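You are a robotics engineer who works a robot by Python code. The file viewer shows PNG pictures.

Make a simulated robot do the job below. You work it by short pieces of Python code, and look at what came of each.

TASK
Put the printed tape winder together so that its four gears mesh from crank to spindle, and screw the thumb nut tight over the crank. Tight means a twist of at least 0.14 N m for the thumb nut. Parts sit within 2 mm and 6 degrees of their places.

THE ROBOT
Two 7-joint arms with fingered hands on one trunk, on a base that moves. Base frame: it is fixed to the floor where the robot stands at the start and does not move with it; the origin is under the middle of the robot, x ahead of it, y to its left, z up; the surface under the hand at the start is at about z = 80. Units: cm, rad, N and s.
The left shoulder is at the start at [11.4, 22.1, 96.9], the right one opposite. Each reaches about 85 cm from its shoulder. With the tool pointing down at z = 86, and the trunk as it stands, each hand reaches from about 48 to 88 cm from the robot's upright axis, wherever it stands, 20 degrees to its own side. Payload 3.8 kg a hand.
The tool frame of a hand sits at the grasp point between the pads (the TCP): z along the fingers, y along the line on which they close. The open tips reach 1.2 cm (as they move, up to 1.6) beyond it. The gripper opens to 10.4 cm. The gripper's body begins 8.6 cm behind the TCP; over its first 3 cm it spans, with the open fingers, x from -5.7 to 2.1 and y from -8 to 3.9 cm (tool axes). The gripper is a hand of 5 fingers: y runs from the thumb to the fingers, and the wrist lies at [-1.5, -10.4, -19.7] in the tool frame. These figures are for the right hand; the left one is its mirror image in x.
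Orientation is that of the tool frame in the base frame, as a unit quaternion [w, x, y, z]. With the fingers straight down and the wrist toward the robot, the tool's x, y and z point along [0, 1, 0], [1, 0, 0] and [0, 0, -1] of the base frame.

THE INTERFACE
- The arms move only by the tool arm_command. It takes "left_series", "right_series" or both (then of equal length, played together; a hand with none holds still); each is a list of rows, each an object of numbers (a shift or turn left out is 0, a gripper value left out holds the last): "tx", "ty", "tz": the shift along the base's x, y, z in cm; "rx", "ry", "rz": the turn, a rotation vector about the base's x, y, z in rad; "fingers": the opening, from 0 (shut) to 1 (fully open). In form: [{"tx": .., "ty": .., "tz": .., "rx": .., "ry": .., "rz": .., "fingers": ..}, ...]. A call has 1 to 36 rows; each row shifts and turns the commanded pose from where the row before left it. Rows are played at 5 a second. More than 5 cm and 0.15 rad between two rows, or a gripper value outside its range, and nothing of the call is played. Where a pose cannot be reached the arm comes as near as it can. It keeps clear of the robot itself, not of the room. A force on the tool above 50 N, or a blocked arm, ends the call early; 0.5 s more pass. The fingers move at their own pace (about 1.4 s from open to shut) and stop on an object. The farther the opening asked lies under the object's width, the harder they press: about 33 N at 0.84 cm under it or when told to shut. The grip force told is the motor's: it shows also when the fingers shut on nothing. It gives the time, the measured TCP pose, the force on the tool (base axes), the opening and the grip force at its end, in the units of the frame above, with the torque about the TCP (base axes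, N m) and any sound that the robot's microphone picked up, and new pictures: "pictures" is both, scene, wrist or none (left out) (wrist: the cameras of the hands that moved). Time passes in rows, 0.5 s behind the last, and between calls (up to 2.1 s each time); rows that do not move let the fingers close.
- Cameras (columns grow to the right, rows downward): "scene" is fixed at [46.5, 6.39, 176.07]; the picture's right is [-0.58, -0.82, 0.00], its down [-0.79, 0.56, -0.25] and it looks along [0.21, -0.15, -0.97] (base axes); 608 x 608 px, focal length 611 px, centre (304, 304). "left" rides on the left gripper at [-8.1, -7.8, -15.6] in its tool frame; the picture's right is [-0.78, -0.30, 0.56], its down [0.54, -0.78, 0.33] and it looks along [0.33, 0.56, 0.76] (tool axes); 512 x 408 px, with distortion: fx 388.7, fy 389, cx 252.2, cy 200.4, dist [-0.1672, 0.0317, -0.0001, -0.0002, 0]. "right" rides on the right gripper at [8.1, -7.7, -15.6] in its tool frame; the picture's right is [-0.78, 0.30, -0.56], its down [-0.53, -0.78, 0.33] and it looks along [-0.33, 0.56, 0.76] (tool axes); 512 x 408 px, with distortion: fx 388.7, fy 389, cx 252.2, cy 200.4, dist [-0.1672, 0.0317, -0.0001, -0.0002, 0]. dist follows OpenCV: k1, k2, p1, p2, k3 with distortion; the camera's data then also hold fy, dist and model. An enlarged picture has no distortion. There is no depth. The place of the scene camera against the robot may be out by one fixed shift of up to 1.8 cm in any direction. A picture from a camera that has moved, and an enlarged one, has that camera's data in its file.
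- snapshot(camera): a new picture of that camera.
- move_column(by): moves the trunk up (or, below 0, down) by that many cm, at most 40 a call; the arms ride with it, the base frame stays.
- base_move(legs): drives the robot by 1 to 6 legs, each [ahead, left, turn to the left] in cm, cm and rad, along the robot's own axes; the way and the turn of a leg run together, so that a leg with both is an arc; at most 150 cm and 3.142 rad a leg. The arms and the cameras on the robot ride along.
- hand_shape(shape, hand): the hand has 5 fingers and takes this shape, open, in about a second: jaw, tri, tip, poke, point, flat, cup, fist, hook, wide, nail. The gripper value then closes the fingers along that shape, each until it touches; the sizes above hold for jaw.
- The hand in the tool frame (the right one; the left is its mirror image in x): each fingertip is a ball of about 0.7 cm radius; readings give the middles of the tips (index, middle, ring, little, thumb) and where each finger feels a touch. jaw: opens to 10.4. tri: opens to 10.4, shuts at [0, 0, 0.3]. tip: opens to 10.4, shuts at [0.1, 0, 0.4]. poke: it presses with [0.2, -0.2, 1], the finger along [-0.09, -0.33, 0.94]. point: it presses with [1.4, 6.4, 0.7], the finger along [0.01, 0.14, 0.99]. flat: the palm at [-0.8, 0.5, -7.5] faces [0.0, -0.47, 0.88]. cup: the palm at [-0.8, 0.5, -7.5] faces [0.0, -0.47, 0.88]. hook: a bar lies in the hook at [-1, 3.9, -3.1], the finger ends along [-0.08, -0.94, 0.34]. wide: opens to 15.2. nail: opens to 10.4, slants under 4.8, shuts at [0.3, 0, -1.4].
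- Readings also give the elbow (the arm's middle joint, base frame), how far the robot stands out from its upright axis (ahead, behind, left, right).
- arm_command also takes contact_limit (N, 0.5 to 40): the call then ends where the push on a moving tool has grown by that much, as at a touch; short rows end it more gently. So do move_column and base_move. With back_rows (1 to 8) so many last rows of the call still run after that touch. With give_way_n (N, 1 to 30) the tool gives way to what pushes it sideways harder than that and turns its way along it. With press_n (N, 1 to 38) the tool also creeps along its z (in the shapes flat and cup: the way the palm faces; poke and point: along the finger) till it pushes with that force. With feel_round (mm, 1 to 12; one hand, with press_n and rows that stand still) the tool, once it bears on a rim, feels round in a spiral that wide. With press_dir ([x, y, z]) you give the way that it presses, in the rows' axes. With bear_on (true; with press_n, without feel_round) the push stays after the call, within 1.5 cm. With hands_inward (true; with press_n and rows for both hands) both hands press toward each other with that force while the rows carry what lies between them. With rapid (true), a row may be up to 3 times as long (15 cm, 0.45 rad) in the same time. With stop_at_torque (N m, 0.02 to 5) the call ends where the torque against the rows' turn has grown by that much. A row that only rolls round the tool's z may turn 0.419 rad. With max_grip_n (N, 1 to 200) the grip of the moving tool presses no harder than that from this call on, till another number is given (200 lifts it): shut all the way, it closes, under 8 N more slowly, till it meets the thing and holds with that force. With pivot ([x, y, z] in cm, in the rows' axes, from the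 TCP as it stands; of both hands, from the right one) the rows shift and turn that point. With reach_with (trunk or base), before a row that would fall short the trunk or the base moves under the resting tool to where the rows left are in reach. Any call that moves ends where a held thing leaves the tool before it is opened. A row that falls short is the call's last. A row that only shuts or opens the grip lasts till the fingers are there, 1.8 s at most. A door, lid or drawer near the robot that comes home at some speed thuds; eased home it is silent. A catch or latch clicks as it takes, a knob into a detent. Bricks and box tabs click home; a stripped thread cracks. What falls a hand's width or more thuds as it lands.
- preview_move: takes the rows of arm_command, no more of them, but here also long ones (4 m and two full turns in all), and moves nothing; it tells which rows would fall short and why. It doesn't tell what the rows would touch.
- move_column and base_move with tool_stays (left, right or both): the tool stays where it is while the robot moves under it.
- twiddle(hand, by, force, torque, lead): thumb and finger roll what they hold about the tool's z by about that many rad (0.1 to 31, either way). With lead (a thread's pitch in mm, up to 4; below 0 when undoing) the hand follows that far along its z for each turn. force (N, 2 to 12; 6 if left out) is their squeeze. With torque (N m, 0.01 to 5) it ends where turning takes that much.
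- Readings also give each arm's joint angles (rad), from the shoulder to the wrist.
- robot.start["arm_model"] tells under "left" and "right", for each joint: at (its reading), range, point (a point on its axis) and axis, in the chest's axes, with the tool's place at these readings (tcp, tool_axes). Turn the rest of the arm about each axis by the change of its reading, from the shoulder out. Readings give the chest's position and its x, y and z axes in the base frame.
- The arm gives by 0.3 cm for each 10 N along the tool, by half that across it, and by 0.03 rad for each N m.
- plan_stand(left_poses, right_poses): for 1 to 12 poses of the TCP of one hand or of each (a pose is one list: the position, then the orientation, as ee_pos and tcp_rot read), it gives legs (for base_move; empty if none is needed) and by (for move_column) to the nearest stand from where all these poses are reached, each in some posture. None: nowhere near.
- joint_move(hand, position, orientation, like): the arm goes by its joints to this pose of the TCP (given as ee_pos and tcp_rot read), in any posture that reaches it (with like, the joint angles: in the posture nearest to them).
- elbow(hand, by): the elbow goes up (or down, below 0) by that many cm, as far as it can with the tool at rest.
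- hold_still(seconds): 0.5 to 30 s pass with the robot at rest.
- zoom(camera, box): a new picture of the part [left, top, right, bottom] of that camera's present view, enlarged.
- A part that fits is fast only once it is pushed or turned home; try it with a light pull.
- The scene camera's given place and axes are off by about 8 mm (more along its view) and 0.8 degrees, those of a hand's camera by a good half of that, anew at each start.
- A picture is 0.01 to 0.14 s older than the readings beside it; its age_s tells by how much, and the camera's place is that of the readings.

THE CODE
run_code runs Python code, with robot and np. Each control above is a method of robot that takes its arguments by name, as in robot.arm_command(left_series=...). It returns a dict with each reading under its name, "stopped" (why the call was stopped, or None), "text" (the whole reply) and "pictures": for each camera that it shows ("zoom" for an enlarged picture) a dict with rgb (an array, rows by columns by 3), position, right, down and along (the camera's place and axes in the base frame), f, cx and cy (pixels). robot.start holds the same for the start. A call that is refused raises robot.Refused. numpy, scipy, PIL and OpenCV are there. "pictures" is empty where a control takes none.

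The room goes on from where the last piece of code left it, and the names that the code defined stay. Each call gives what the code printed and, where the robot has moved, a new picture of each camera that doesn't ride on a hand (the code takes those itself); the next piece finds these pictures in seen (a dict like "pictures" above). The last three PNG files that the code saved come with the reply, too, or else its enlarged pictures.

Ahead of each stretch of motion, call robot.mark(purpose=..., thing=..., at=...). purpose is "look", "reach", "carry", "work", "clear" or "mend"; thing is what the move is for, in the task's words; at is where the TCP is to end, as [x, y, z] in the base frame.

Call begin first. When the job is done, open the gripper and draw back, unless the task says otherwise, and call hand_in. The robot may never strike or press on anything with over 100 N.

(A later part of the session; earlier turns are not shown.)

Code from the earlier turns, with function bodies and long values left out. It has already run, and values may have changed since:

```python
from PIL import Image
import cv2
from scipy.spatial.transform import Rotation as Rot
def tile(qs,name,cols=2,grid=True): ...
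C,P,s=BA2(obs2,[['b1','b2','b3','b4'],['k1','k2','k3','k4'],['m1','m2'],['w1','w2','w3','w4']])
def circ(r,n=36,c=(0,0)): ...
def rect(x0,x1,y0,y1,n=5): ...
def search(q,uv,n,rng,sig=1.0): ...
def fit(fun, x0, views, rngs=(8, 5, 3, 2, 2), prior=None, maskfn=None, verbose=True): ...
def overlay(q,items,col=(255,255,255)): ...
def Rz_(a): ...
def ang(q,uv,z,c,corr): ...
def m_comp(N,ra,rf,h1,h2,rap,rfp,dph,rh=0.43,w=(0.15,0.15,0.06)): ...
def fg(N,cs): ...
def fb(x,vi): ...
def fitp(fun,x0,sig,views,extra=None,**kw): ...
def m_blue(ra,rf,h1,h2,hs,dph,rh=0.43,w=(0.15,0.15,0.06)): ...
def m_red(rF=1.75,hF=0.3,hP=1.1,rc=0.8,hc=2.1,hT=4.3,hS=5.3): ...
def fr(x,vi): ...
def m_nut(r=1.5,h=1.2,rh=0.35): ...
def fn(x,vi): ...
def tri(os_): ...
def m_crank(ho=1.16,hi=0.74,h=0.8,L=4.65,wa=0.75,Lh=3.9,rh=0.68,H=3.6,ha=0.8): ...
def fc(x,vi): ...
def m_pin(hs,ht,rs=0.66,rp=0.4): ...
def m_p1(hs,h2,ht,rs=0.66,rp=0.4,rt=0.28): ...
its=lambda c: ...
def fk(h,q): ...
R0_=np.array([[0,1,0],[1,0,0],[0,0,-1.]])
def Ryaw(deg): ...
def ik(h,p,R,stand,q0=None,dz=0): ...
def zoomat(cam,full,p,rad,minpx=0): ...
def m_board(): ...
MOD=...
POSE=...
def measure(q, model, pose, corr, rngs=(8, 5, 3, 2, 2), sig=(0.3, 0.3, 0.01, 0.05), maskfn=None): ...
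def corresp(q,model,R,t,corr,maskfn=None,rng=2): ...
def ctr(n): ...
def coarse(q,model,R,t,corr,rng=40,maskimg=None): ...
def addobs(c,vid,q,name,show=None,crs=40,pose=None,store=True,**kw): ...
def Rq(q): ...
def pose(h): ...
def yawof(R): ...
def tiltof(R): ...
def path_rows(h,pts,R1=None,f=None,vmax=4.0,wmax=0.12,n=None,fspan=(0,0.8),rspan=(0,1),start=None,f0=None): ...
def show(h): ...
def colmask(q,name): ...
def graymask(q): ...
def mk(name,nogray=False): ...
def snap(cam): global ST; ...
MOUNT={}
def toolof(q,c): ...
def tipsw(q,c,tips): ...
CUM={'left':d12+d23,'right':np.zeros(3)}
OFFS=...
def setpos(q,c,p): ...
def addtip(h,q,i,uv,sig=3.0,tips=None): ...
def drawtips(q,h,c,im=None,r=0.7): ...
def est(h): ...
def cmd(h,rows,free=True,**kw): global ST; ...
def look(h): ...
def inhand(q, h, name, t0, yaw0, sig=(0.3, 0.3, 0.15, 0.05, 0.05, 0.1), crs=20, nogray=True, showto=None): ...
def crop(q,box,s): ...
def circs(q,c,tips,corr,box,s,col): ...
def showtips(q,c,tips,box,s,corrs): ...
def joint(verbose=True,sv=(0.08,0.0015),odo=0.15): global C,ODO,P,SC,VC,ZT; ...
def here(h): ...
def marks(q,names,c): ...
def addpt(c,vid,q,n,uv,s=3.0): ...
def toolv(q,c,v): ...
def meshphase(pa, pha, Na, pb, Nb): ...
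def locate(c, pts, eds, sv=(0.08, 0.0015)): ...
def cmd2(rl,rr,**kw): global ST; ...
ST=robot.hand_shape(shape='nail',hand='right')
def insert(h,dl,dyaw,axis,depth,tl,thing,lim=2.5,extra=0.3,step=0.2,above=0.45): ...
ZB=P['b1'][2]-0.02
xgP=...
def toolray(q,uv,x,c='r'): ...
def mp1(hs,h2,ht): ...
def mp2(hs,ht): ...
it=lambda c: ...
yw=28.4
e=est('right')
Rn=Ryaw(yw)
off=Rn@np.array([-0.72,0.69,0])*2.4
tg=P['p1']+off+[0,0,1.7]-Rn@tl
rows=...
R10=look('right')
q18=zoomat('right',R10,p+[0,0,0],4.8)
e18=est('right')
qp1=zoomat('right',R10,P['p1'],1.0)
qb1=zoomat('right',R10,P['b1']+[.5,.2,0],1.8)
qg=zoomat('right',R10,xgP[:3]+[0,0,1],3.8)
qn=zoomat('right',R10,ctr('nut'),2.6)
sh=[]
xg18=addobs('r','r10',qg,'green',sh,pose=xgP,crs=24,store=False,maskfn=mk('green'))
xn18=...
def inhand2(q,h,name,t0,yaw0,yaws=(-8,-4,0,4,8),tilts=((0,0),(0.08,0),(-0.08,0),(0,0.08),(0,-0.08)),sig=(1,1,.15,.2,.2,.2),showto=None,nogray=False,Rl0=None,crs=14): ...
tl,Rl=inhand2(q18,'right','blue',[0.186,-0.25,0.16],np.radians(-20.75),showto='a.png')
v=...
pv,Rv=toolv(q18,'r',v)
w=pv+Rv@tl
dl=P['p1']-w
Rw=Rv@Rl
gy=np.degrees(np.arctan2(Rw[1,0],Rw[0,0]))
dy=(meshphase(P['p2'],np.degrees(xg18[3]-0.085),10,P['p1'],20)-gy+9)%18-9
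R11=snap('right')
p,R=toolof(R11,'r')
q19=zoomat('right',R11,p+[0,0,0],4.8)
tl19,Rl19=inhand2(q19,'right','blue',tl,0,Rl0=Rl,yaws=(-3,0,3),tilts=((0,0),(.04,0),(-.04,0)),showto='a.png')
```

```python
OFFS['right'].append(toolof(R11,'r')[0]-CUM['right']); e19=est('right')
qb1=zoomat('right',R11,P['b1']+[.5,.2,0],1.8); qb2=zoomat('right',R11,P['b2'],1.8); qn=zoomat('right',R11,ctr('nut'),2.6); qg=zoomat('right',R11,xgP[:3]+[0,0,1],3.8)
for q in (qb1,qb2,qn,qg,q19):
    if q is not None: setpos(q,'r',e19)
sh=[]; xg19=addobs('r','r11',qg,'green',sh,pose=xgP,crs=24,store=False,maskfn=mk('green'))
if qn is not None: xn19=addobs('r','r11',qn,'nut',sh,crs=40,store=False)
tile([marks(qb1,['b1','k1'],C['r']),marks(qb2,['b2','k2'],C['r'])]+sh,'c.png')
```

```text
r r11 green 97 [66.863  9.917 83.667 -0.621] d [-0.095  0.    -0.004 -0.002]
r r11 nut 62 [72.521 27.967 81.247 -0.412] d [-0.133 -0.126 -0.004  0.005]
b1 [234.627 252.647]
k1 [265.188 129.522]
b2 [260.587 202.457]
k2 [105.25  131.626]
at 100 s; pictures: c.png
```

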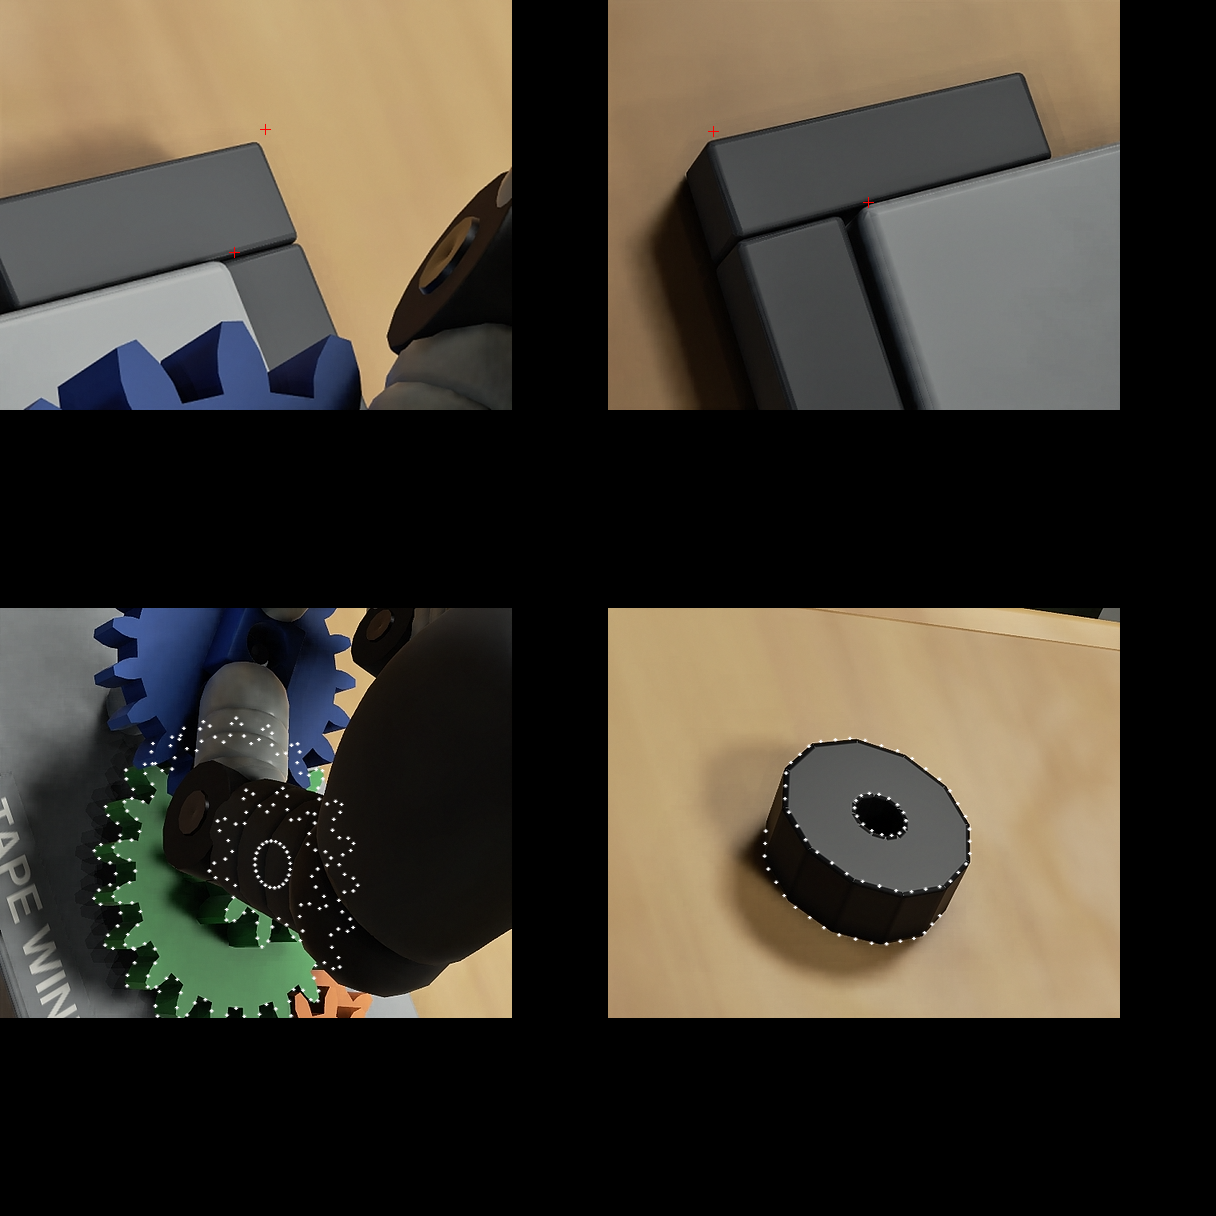

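```python
v=locate('r',[(qb1,P['b1'],(224,260),4),(qb1,P['k1'],(260,141),4),(qb2,P['b2'],(257,210),4),(qb2,P['k2'],(103,142),4)],[(qg,'green',xgP,xg19),(qn,'nut',POSE['nut'],xn19)],sv=(0.12,0.0015))
tl,Rl=tl19,Rl19
pv,Rv=toolv(q19,'r',v); w=pv+Rv@tl; dl=P['p1']-w; Rw=Rv@Rl
gy=np.degrees(np.arctan2(Rw[1,0],Rw[0,0])); dy=(meshphase(P['p2'],np.degrees(xgP[3]-0.085),10,P['p1'],20)-gy+9)%18-9
print('delta',dl,'axis',Rw[:,2],'dyaw',dy,'height over shoulder',w[2]-ZB-2.17)
e=est('right'); R=pose('right')[1]; dR=Rz_(np.radians(dy))@Rot.from_rotvec(np.cross(Rw[:,2],[0,0,1])).as_matrix()
d=np.r_[np.clip(dl[:2],-0.08,0.08)*0.7,0]+R@tl-dR@R@tl; dep=w[2]-ZB-2.17
robot.mark(purpose='carry',thing='blue gear',at=list(e+d-[0,0,dep]))
rows=path_rows('right',[e+d-[0,0,0.3]],dR@R,n=3,start=(e,R))+[dict(tz=-0.15)]*int(round((dep-0.5)/0.15))+[dict(tz=-0.1)]*5
print('expected seat',e[2]+d[2]-dep)
cmd('right',rows,contact_limit=3.5)
R12=snap('right'); p,R=toolof(R12,'r'); q20=zoomat('right',R12,p+[0,0,0],4.8)
tl20,Rl20=inhand2(q20,'right','blue',tl,0,Rl0=Rl,yaws=(-3,0,3),tilts=((0,0),(.04,0),(-.04,0)),showto='a.png')
```

```text
view [ 0.064 -0.088 -0.078] [ 0.648 -0.071  0.352] cost 3.9921276976091766 pt res [ 0.924  1.103 -0.398  0.063  0.037  0.572 -0.154 -0.015]
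delta [-0.085 -0.125  1.324] axis [-0.032  0.009  0.999] dyaw 4.726837946103643 height over shoulder 1.6928784518438693
expected seat 84.66476833751973
right pos [68.58 13.51 84.57] yaw 27.97 tilt [ 2.299 -0.179] F [0.2, -1.8, 2.1] T [0.02, 0.05, -0.04] w 0.89 grip 7.9 tips [0.26, 0.92, -1.43] [0.31, -1.51, -1.44] stopped stopped in row 16 (right hand): the force on the tool changed by as much as was asked; the commanded pose now lies on the row's line, as far along as the tool got
    right_touch: [[0.13, 0.44, -1.09], -, -, -, [0.14, -1.01, -1.17]]
    right joints allow a turn about the tool's z of: [2.094, -2.094]
    stopped in row 16 (right hand): the force on the tool changed by as much as was asked; the commanded pose now lies on the row's line, as far along as the tool got
   est [68.58 13.51 84.57]
130 blue in tool [ 0.081 -0.276  0.153] axis in tool [ 0.031  0.023 -0.999] rel yaw -18.32 world [68.255 13.354 84.484] axis [ 0.001 -0.005  1.   ]
at 104 s; pictures: scene, a.png
```

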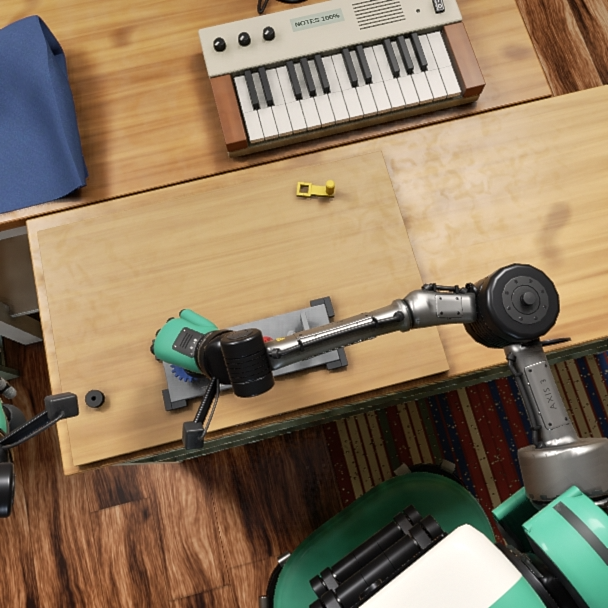

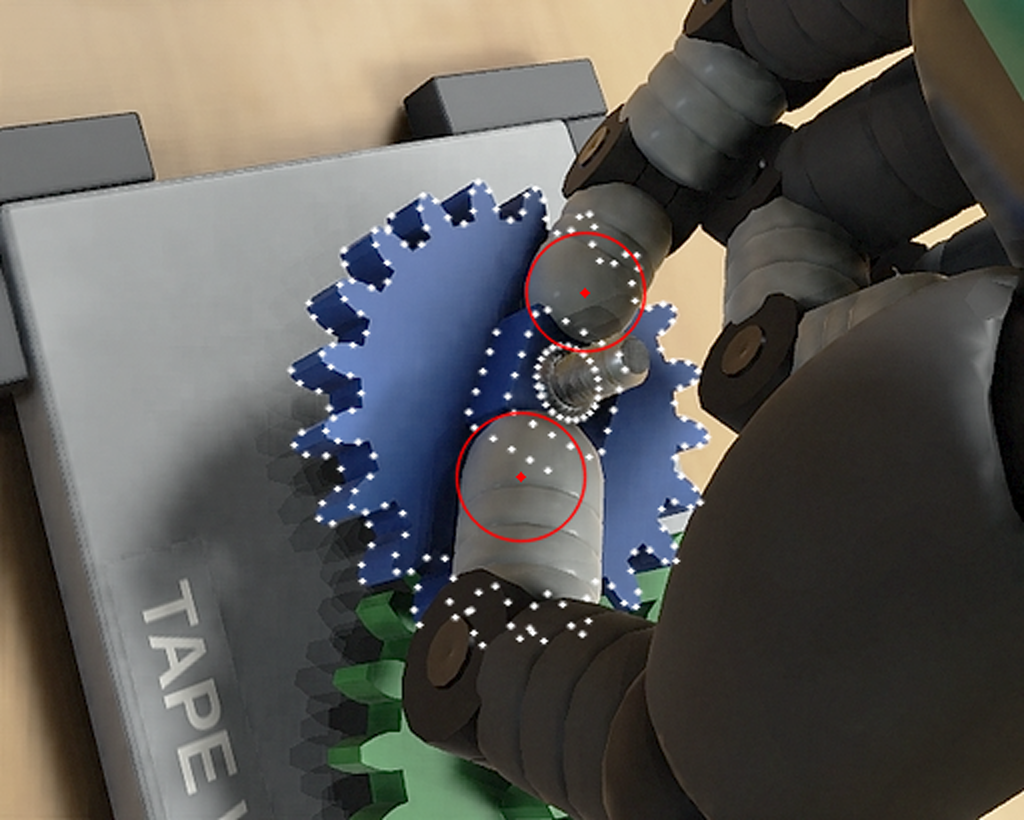

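```python
OFFS['right'].append(toolof(R12,'r')[0]-CUM['right'])
e=est('right')
robot.mark(purpose='clear',thing='blue gear',at=list(e+[0,0,4]))
cmd('right',[dict(fingers=0.19),dict(fingers=0.19,tz=0.3),dict(tz=0.8),dict(tz=1.4),dict(tz=1.8)])
xc_=POSE['crank']; yc=np.degrees(xc_[3])+90; ROLL=Rot.from_euler('y',-12,degrees=True).as_matrix(); Rn=Ryaw(yc)@ROLL
PIN=np.array([0.25,-0.14,-1.15])  # middle of the pinch in the tool frame
tg=np.array([xc_[0],xc_[1],ZT+0.6+2.8])-Rn@PIN; print(yc,tg,Rn@[-1,0,0])
robot.mark(purpose='reach',thing='crank',at=list(tg-[0,0,2.8]))
e=est('right')
rows=path_rows('right',[e+[2,-2,4],tg+[-1,3,9],tg],Rn,f=0.32,vmax=4,wmax=0.13,rspan=(0,0.9),start=here('right')); print(len(rows))
pr=robot.preview_move(right_series=rows)['text']; print(pr)
if pr.startswith('every'):
    cmd('right',rows); print(ST['right_fingertips'])
    R13=look('right'); Image.fromarray(R13['rgb']).save('b.png')
    p,R=toolof(R13,'r'); q=zoomat('right',R13,p+[0,0,-0.8],4.6); setpos(q,'r',est('right')); qR13=q
    sh=[]; x=addobs('r','r13',q,'crank',sh,crs=30,store=False)
    xf=addobs('r','r13',q,'crank',pose=x,crs=0,store=False,sig=(1,1,1,.05))
    Image.fromarray(cv2.resize(drawtips(q,'right',C['r'],sh[0]),None,fx=2,fy=2,interpolation=cv2.INTER_CUBIC)).save('a.png')
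S7=snap('scene'); qs=zoomat('scene',S7,[67.4,11,85],6.5); sh=[]
xbP=addobs('s','s',qs,'blue',sh,pose=[P['p1'][0],P['p1'][1],ZB+2.17,np.radians(-18.3+28)],crs=10,store=False,maskfn=mk('blue'))
xgP=addobs('s','s',qs,'green',pose=xgP,crs=4,store=False,maskfn=mk('green'))
tile([qs,sh[0]],'c.png')
```

```text
right pos [68.53 13.42 89.  ] yaw 27.97 tilt [ 2.397 -0.238] F [-0.7, 0.4, 0.1] T [-0.01, 0.01, 0.0] w 1.94 grip 0.1 tips [0.25, 1.71, -1.27] [0.26, -1.85, -1.49] stopped None
    right joints allow a turn about the tool's z of: [1.92, -1.92]
   est [68.549 13.445 88.937]
-40.81581735102188 [ 82.222 -17.454  83.578] [-0.639 -0.74   0.208]
16
every row is in reach
right fingertips at the last pose, as now bent (base frame): [[83.9, -18.1, 84.9], [82.1, -17.0, 88.5], [80.9, -18.0, 89.6], [80.2, -18.6, 90.6], [81.3, -15.8, 85.1]]
right pos [ 82.19 -17.31  83.62] yaw -40.93 tilt [-9.074  7.718] F [-0.2, -0.4, 0.0] T [-0.02, 0.02, 0.04] w 3.17 grip 0.0 tips [0.19, 2.34, -1.33] [0.16, -2.34, -1.53] stopped None
    right joints allow a turn about the tool's z of: [0.698, -1.745]
   est [ 82.214 -17.418  83.589]
[[0.19, 2.34, -1.33], [-0.79, -0.38, -4.85], [-2.57, -0.74, -5.53], [-3.75, -0.78, -6.25], [0.16, -2.34, -1.53]]
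   cam-derived [ 82.119 -17.574  83.532] est [ 82.195 -17.449  83.577]
r r13 crank 87 [ 82.404 -16.939  81.249  -2.275] d [-0.029  0.058 -0.002  0.008]
r r13 crank 81 [ 82.39  -17.111  81.052  -2.28 ] d [-0.014 -0.172 -0.198 -0.004]
s s blue 215 [68.275 13.501 84.59   0.17 ] d [ 0.029  0.048 -0.001  0.   ]
s s green 225 [66.927  9.929 83.671 -0.629] d [-0.031  0.013  0.    -0.011]
at 110 s; pictures: scene, b.png, a.png, c.png
```

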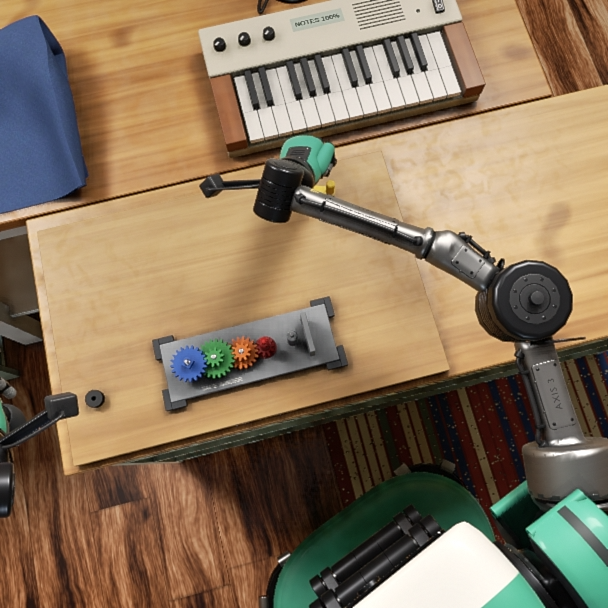

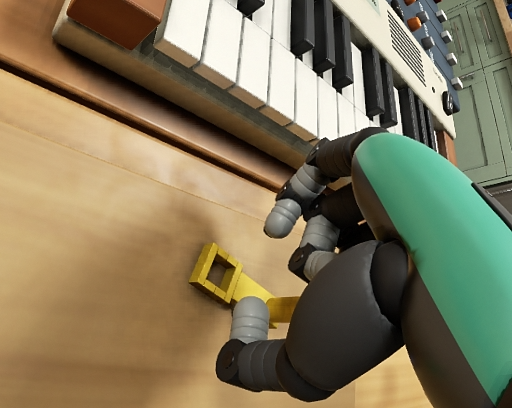

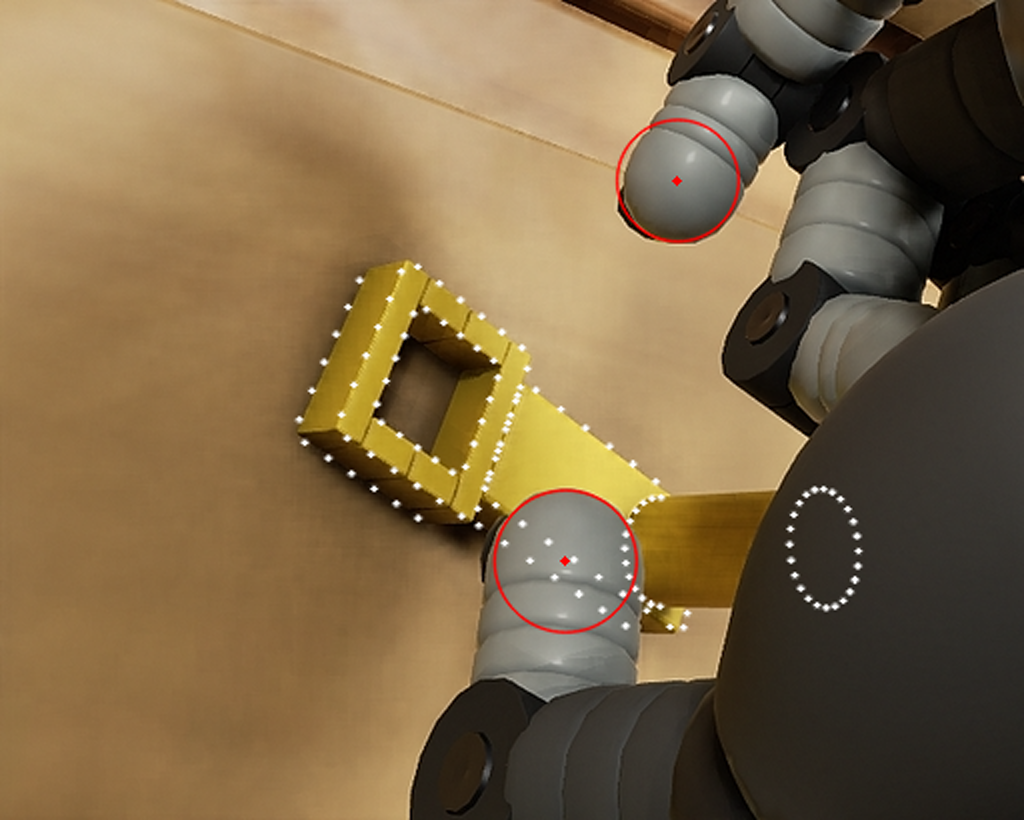

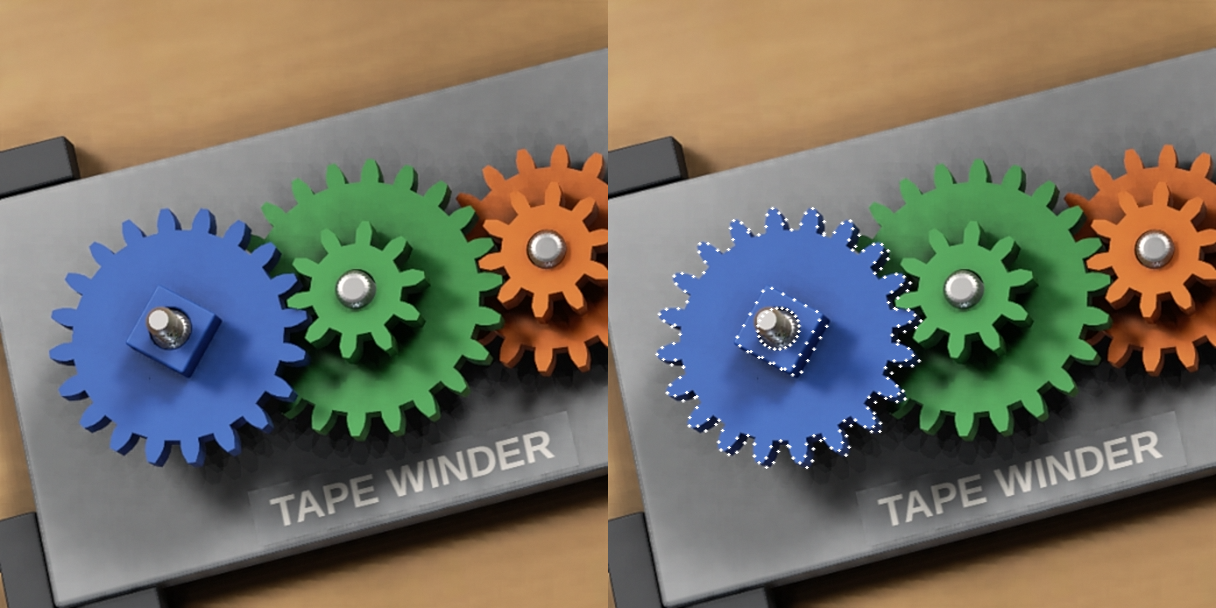

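```python
def m_crank2(ho,hi,h,L,wa,Lh,rh,H,ha):
    return [(rect(-ho,ho,-ho,ho,8),0,h,'tb'),(rect(-hi,hi,-hi,hi,6),0,h,'h'),(rect(ho,L,-wa,wa,10),0,ha,'t'),(circ(rh,24,(Lh,0)),ha,H-0.15,'t'),(circ(rh,24,(Lh,0)),ha,ha+0.01,'t')]
def ymask(q,uv,n):
    hsv=cv2.cvtColor(cv2.GaussianBlur(q['rgb'],(0,0),1),cv2.COLOR_RGB2HSV).astype(int); m=(hsv[...,0]>19)&(hsv[...,0]<33)&(hsv[...,1]>165); H,Wd=m.shape
    g=lambda p:m[np.clip(p[:,1].astype(int),0,H-1),np.clip(p[:,0].astype(int),0,Wd-1)]
    return g(uv+3*n)|g(uv-3*n)
q=qR13; f=lambda x_,vi:(m_crank2(*x_[4:13]),Rz_(x_[3]),x_[:3],C['r'])
xx=fitp(f,np.r_[x,1.133,.75,.76,5.01,.78,4.225,.69,3.58,.76],[.3,.3,.05,.03,.02,.02,.1,.05,.02,.03,.01,.05,.1],[q],rngs=(5,4,3,2,2),maskfn=mk('crank'))
print(xx)
Image.fromarray(cv2.resize(overlay(q,[f(xx,0)])[100:340,120:420],None,fx=3.4,fy=3.4,interpolation=cv2.INTER_CUBIC)).save('a.png')
```

```text
n [82] rms 0.33
[ 82.399 -17.02   81.223  -2.282   1.135   0.752   0.72    4.974   0.764   4.202   0.694   3.58    0.762]
at 110 s; pictures: a.png
```

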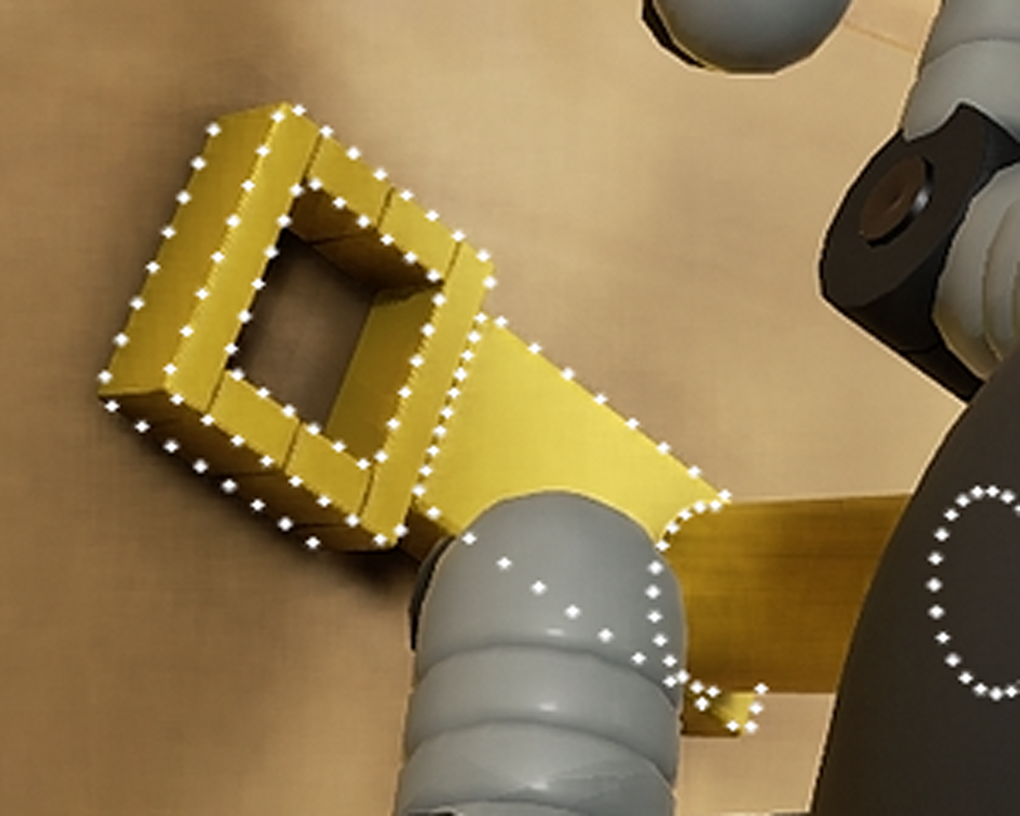

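```python
MOD['crank']=m_crank2(1.135,0.752,0.7,4.98,0.765,4.21,0.69,3.5,0.7)
x=addobs('r','r13',qR13,'crank',pose=np.r_[xx[:2],ZT,xx[3]],crs=0,store=False,maskfn=mk('crank'))
xf=addobs('r','r13',qR13,'crank',pose=x,crs=0,store=False,sig=(1,1,1,.05),maskfn=mk('crank'))
e=est('right'); Rn=Ryaw(np.degrees(x[3])+90)@ROLL; PIN=np.array([0.2,-0.1,-1.15])
tg=np.array([x[0],x[1],ZT+0.6])-Rn@PIN; print(tg,tg-e)
robot.mark(purpose='reach',thing='crank',at=list(tg))
rows=path_rows('right',[np.r_[tg[:2],e[2]-1.2],tg+[0,0,0.45]],Rn,n=6,start=here('right'))+[dict(tz=-0.12)]*7
cmd('right',rows,contact_limit=2)
R14=snap('right'); p,R=toolof(R14,'r'); q=zoomat('right',R14,p+[0,0,0.8],4.0)
Rl0=Rn.T@Rz_(x[3]); t0=Rn.T@(x[:3]-tg); print(t0)
tl,Rl=inhand2(q,'right','crank',t0,0,Rl0=Rl0,yaws=(0,),tilts=((0,0),),sig=(1,1,.15,.004,.004,.05),showto='a.png')
```

```text
r r13 crank 88 [ 82.402 -17.013  81.251  -2.279] d [ 0.004  0.007 -0.     0.003]
r r13 crank 88 [ 82.401 -17.027  81.235  -2.279] d [-0.001 -0.013 -0.015  0.   ]
[ 82.195 -17.409  80.768] [ 0.     0.041 -2.809]
right pos [ 82.34 -17.54  80.64] yaw -40.93 tilt [-9.074  7.718] F [-0.5, 1.0, 0.1] T [-0.04, 0.02, -0.02] w 3.34 grip 0.0 tips [0.21, 2.33, -1.38] [0.16, -2.34, -1.53] stopped stopped in row 13 (right hand): the force on the tool changed by as much as was asked; the commanded pose now lies on the row's line, as far along as the tool got
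    right joints allow a turn about the tool's z of: [0.698, -1.745]
    stopped in row 13 (right hand): the force on the tool changed by as much as was asked; the commanded pose now lies on the row's line, as far along as the tool got
   est [ 82.34 -17.54  80.64]
[ 0.325 -0.1   -0.563]
75 crank in tool [ 0.291 -0.154 -0.635] axis in tool [-0.208  0.001 -0.978] rel yaw -89.83 world [ 82.473 -17.077  81.237] axis [-0.005  0.002  1.   ]
at 114 s; pictures: scene, a.png
```

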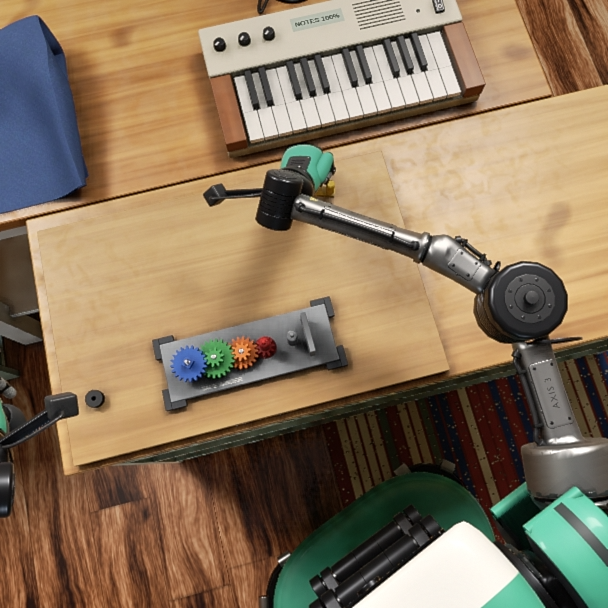

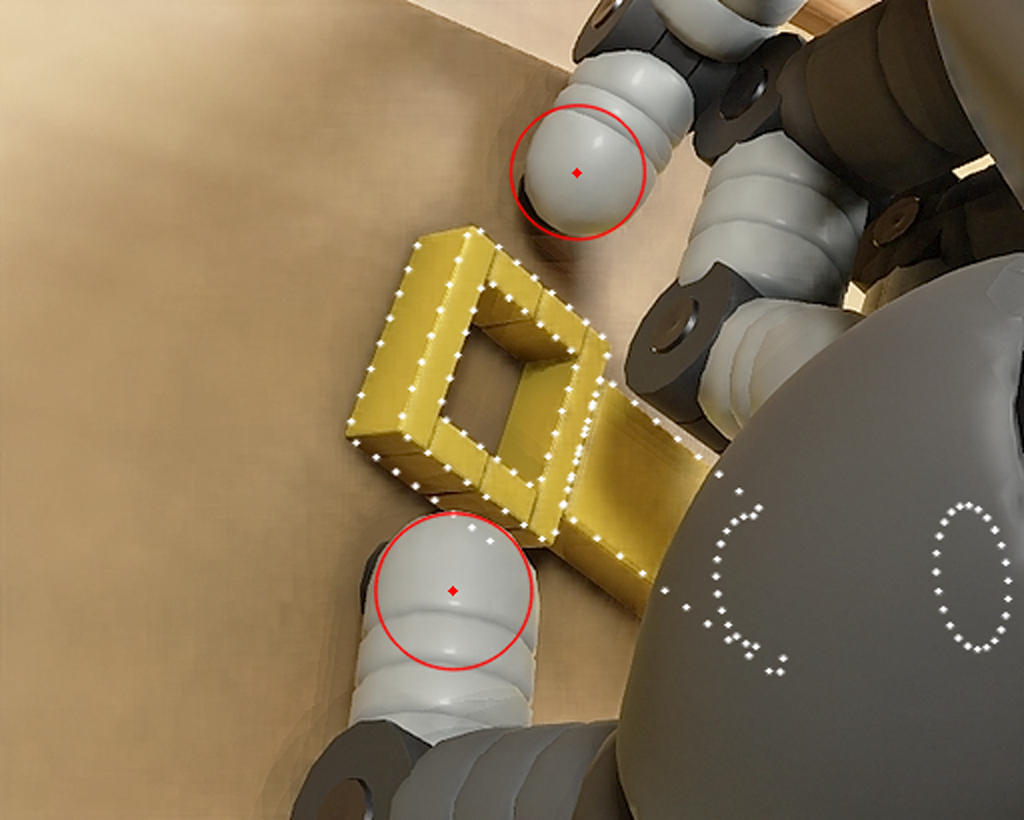

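```python
cmd('right',[dict(fingers=0.0),dict(),dict()],free=False,max_grip_n=8,press_n=3,press_dir=[0,0,-1])
R15=look('right'); p,R=toolof(R15,'r'); q=zoomat('right',R15,p+[0,0,0.8],4.0)
tl,Rl=inhand2(q,'right','crank',tl,0,Rl0=Rl,yaws=(-3,0,3),tilts=((0,0),),sig=(1,1,.15,.03,.03,.1),showto='a.png')
```

```text
right pos [ 82.3  -17.47  80.56] yaw -40.76 tilt [-9.147  7.556] F [0.0, 0.1, 2.9] T [0.01, -0.03, 0.02] w 1.84 grip 8.0 tips [0.33, 1.66, -1.34] [0.3, -1.78, -1.47] stopped None
    left_mean force: [-0.21, 0.44, -0.06]
    right_mean force: [-0.01, 0.75, 3.54]
    right_touch: [[0.1, 1.16, -1.06], -, -, -, [0.09, -1.13, -1.09]]
    right joints allow a turn about the tool's z of: [0.698, -1.745]
   est [ 82.3  -17.47  80.56]
   cam-derived [ 82.19  -17.419  80.567] est [ 82.245 -17.444  80.563]
67 crank in tool [ 0.339 -0.148 -0.845] axis in tool [-0.195  0.019 -0.981] rel yaw -91.69 world [ 82.407 -16.938  81.323] axis [ 0.02  -0.002  1.   ]
at 116 s; pictures: scene, a.png
```

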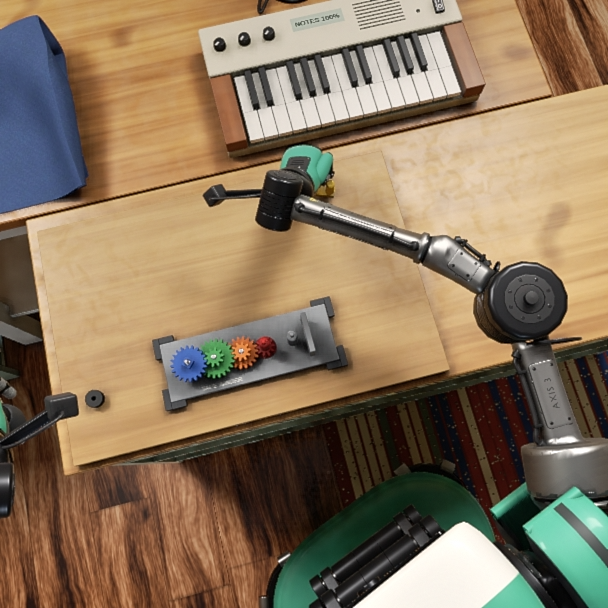

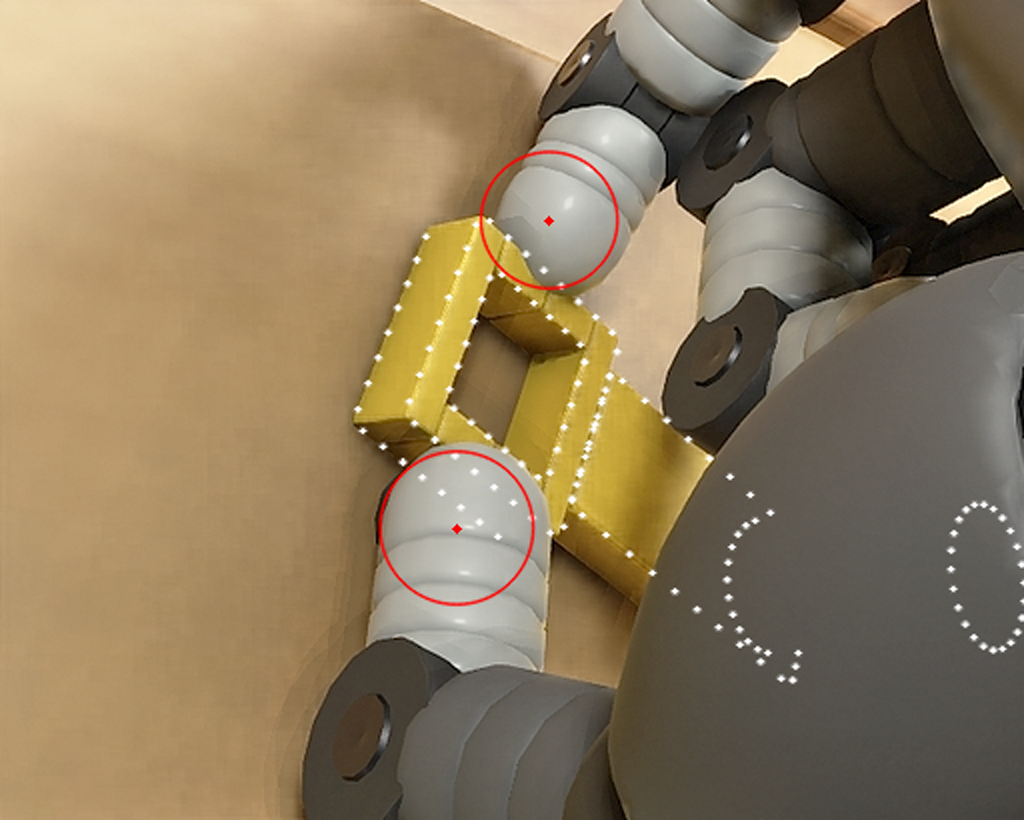

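```python
robot.mark(purpose='carry',thing='crank',at=[P['p1'][0],P['p1'][1],84.8])
cmd('right',[dict(tz=0.4),dict(tz=0.6),dict(tz=0.6)])
R16=look('right'); p,R=toolof(R16,'r'); q=zoomat('right',R16,p+[0,0,0.8],4.0)
tl,Rl=inhand2(q,'right','crank',tl,0,Rl0=Rl,yaws=(-3,0,3),tilts=((0,0),(0,.1),(0,-.1),(0,.2),(0,-.2)),sig=(1,1,.15,.1,.1,.1),showto='a.png')
```

```text
right pos [ 82.23 -17.39  82.21] yaw -40.92 tilt [-9.179  7.669] F [0.0, 0.9, 0.5] T [0.02, -0.01, 0.0] w 1.8 grip 7.6 tips [0.33, 1.66, -1.34] [0.3, -1.78, -1.47] stopped None
    right_touch: [[0.01, 1.13, -1.05], -, -, -, [0.19, -1.19, -1.16]]
    right joints allow a turn about the tool's z of: [0.698, -1.745]
   est [ 82.24  -17.426  82.179]
   cam-derived [ 82.225 -17.384  82.158] est [ 82.236 -17.416  82.174]
67 crank in tool [ 0.397 -0.202 -0.898] axis in tool [-0.191  0.018 -0.982] rel yaw -91.72 world [ 82.444 -16.817  82.955] axis [0.02  0.001 1.   ]
at 117 s; pictures: scene, a.png
```

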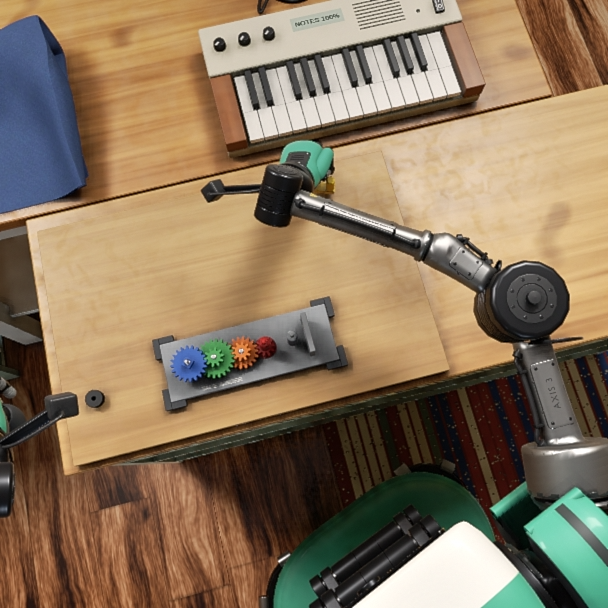

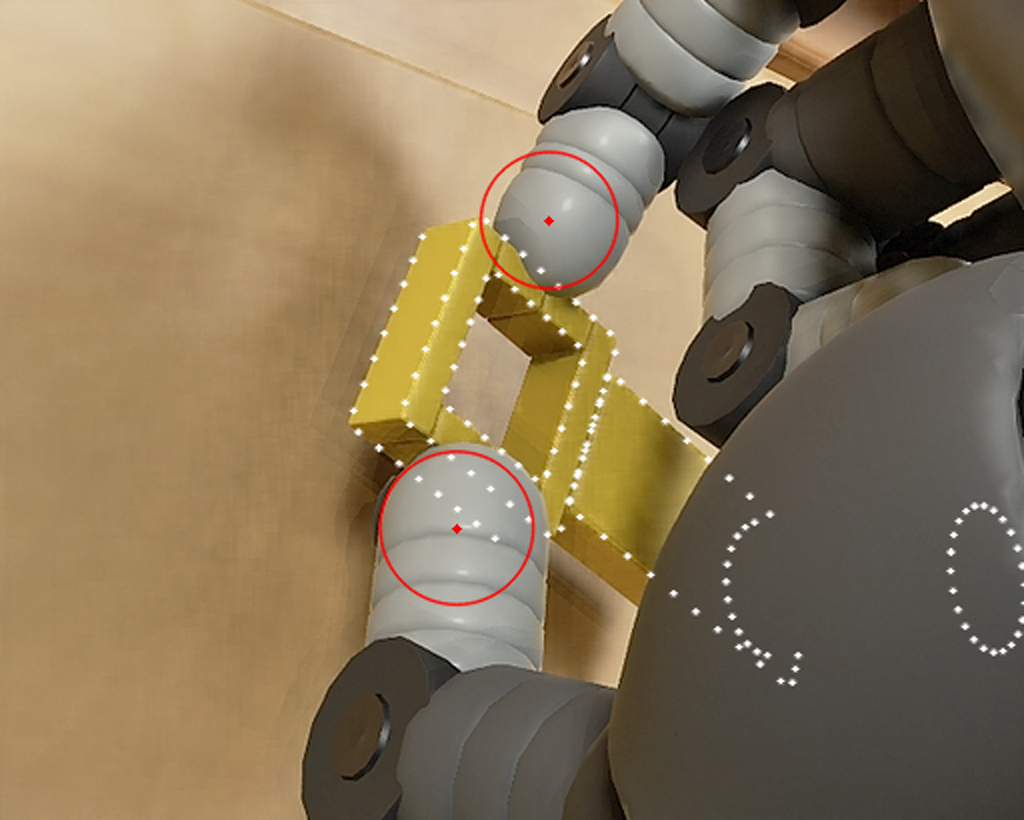

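```python
def along_ray(t,z,c='r'):
    o=MOUNT[c][0]+MOUNT[c][1]@C[c][:3]; return o+(t-o)*(z-o[2])/(t[2]-o[2])
tlc=along_ray(tl,-0.67); print(tlc)
boss=xbP[3]+0.321; Rn=Rz_(boss-np.pi/2)@Rl.T; e=est('right')
tg=P['p1']+[0,0,0.6]-Rn@tlc
rows=path_rows('right',[e+[0,0,8],tg+[2,-6,5],tg+[0,0,2.5],tg],Rn,vmax=3.0,wmax=0.1,rspan=(0,0.92),start=here('right')); print(len(rows),tg)
pr=robot.preview_move(right_series=rows)['text']; print(pr)
if pr.startswith('every'):
    cmd('right',rows)
    R17=look('right'); p,R=toolof(R17,'r'); q21=zoomat('right',R17,p+[0,0,-0.3],4.4); Image.fromarray(R17['rgb']).save('b.png')
    e21=est('right'); setpos(q21,'r',e21)
    tl,Rl=inhand2(q21,'right','crank',tlc,0,Rl0=Rl,yaws=(-3,0,3),tilts=((0,0),(0,.08),(0,-.08)),sig=(1,1,.01,.1,.1,.1),showto='a.png')
    qb=zoomat('right',R17,xbP[:3]+[0,0,1],3.5); setpos(qb,'r',e21); sh=[]
    xb21=addobs('r','r17',qb,'blue',sh,pose=xbP,crs=24,store=False,maskfn=mk('blue'))
    qn=zoomat('right',R17,ctr('nut'),2.6); qb1=zoomat('right',R17,P['b1']+[.5,.2,0],1.8); qp1=zoomat('right',R17,P['p1'],1.0)
    for q in (qn,qb1,qp1): setpos(q,'r',e21)
    xn21=addobs('r','r17',qn,'nut',sh,crs=40,store=False)
    tile([marks(qp1,['p1'],C['r']),marks(qb1,['b1','k1'],C['r'])]+sh,'c.png')
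```

```text
[ 0.277 -0.086 -0.67 ]
21 [68.529 13.154 87.605]
every row is in reach
right fingertips at the last pose, as now bent (base frame): [[69.7, 14.4, 88.9], [68.2, 13.3, 93.5], [68.7, 11.8, 94.4], [69.1, 10.9, 95.2], [66.7, 12.8, 88.9]]
right pos [68.49 13.09 87.48] yaw 30.01 tilt [-9.405 -5.965] F [-0.7, -0.3, 0.2] T [0.0, 0.0, 0.01] w 1.79 grip 7.5 tips [0.33, 1.66, -1.34] [0.3, -1.78, -1.47] stopped None
    right_touch: [[0.0, 1.11, -1.12], -, -, -, [0.18, -1.33, -1.13]]
    right joints allow a turn about the tool's z of: [1.92, -1.92]
   est [68.521 13.141 87.58 ]
   cam-derived [68.557 13.192 87.466] est [68.527 13.15  87.561]
58 crank in tool [ 0.283 -0.061 -0.671] axis in tool [-0.21  -0.014 -0.978] rel yaw -90.85 world [68.264 13.469 88.163] axis [-0.014 -0.027  1.   ]
r r17 blue 151 [68.351 13.406 84.595  0.168] d [ 0.075 -0.095  0.005 -0.002]
r r17 nut 68 [72.717 28.03  81.249 -0.417] d [ 0.062 -0.063 -0.002  0.   ]
p1 [242.273 197.121]
b1 [224.902 243.963]
k1 [272.674 129.716]
at 121 s; pictures: scene, b.png, a.png, c.png
```

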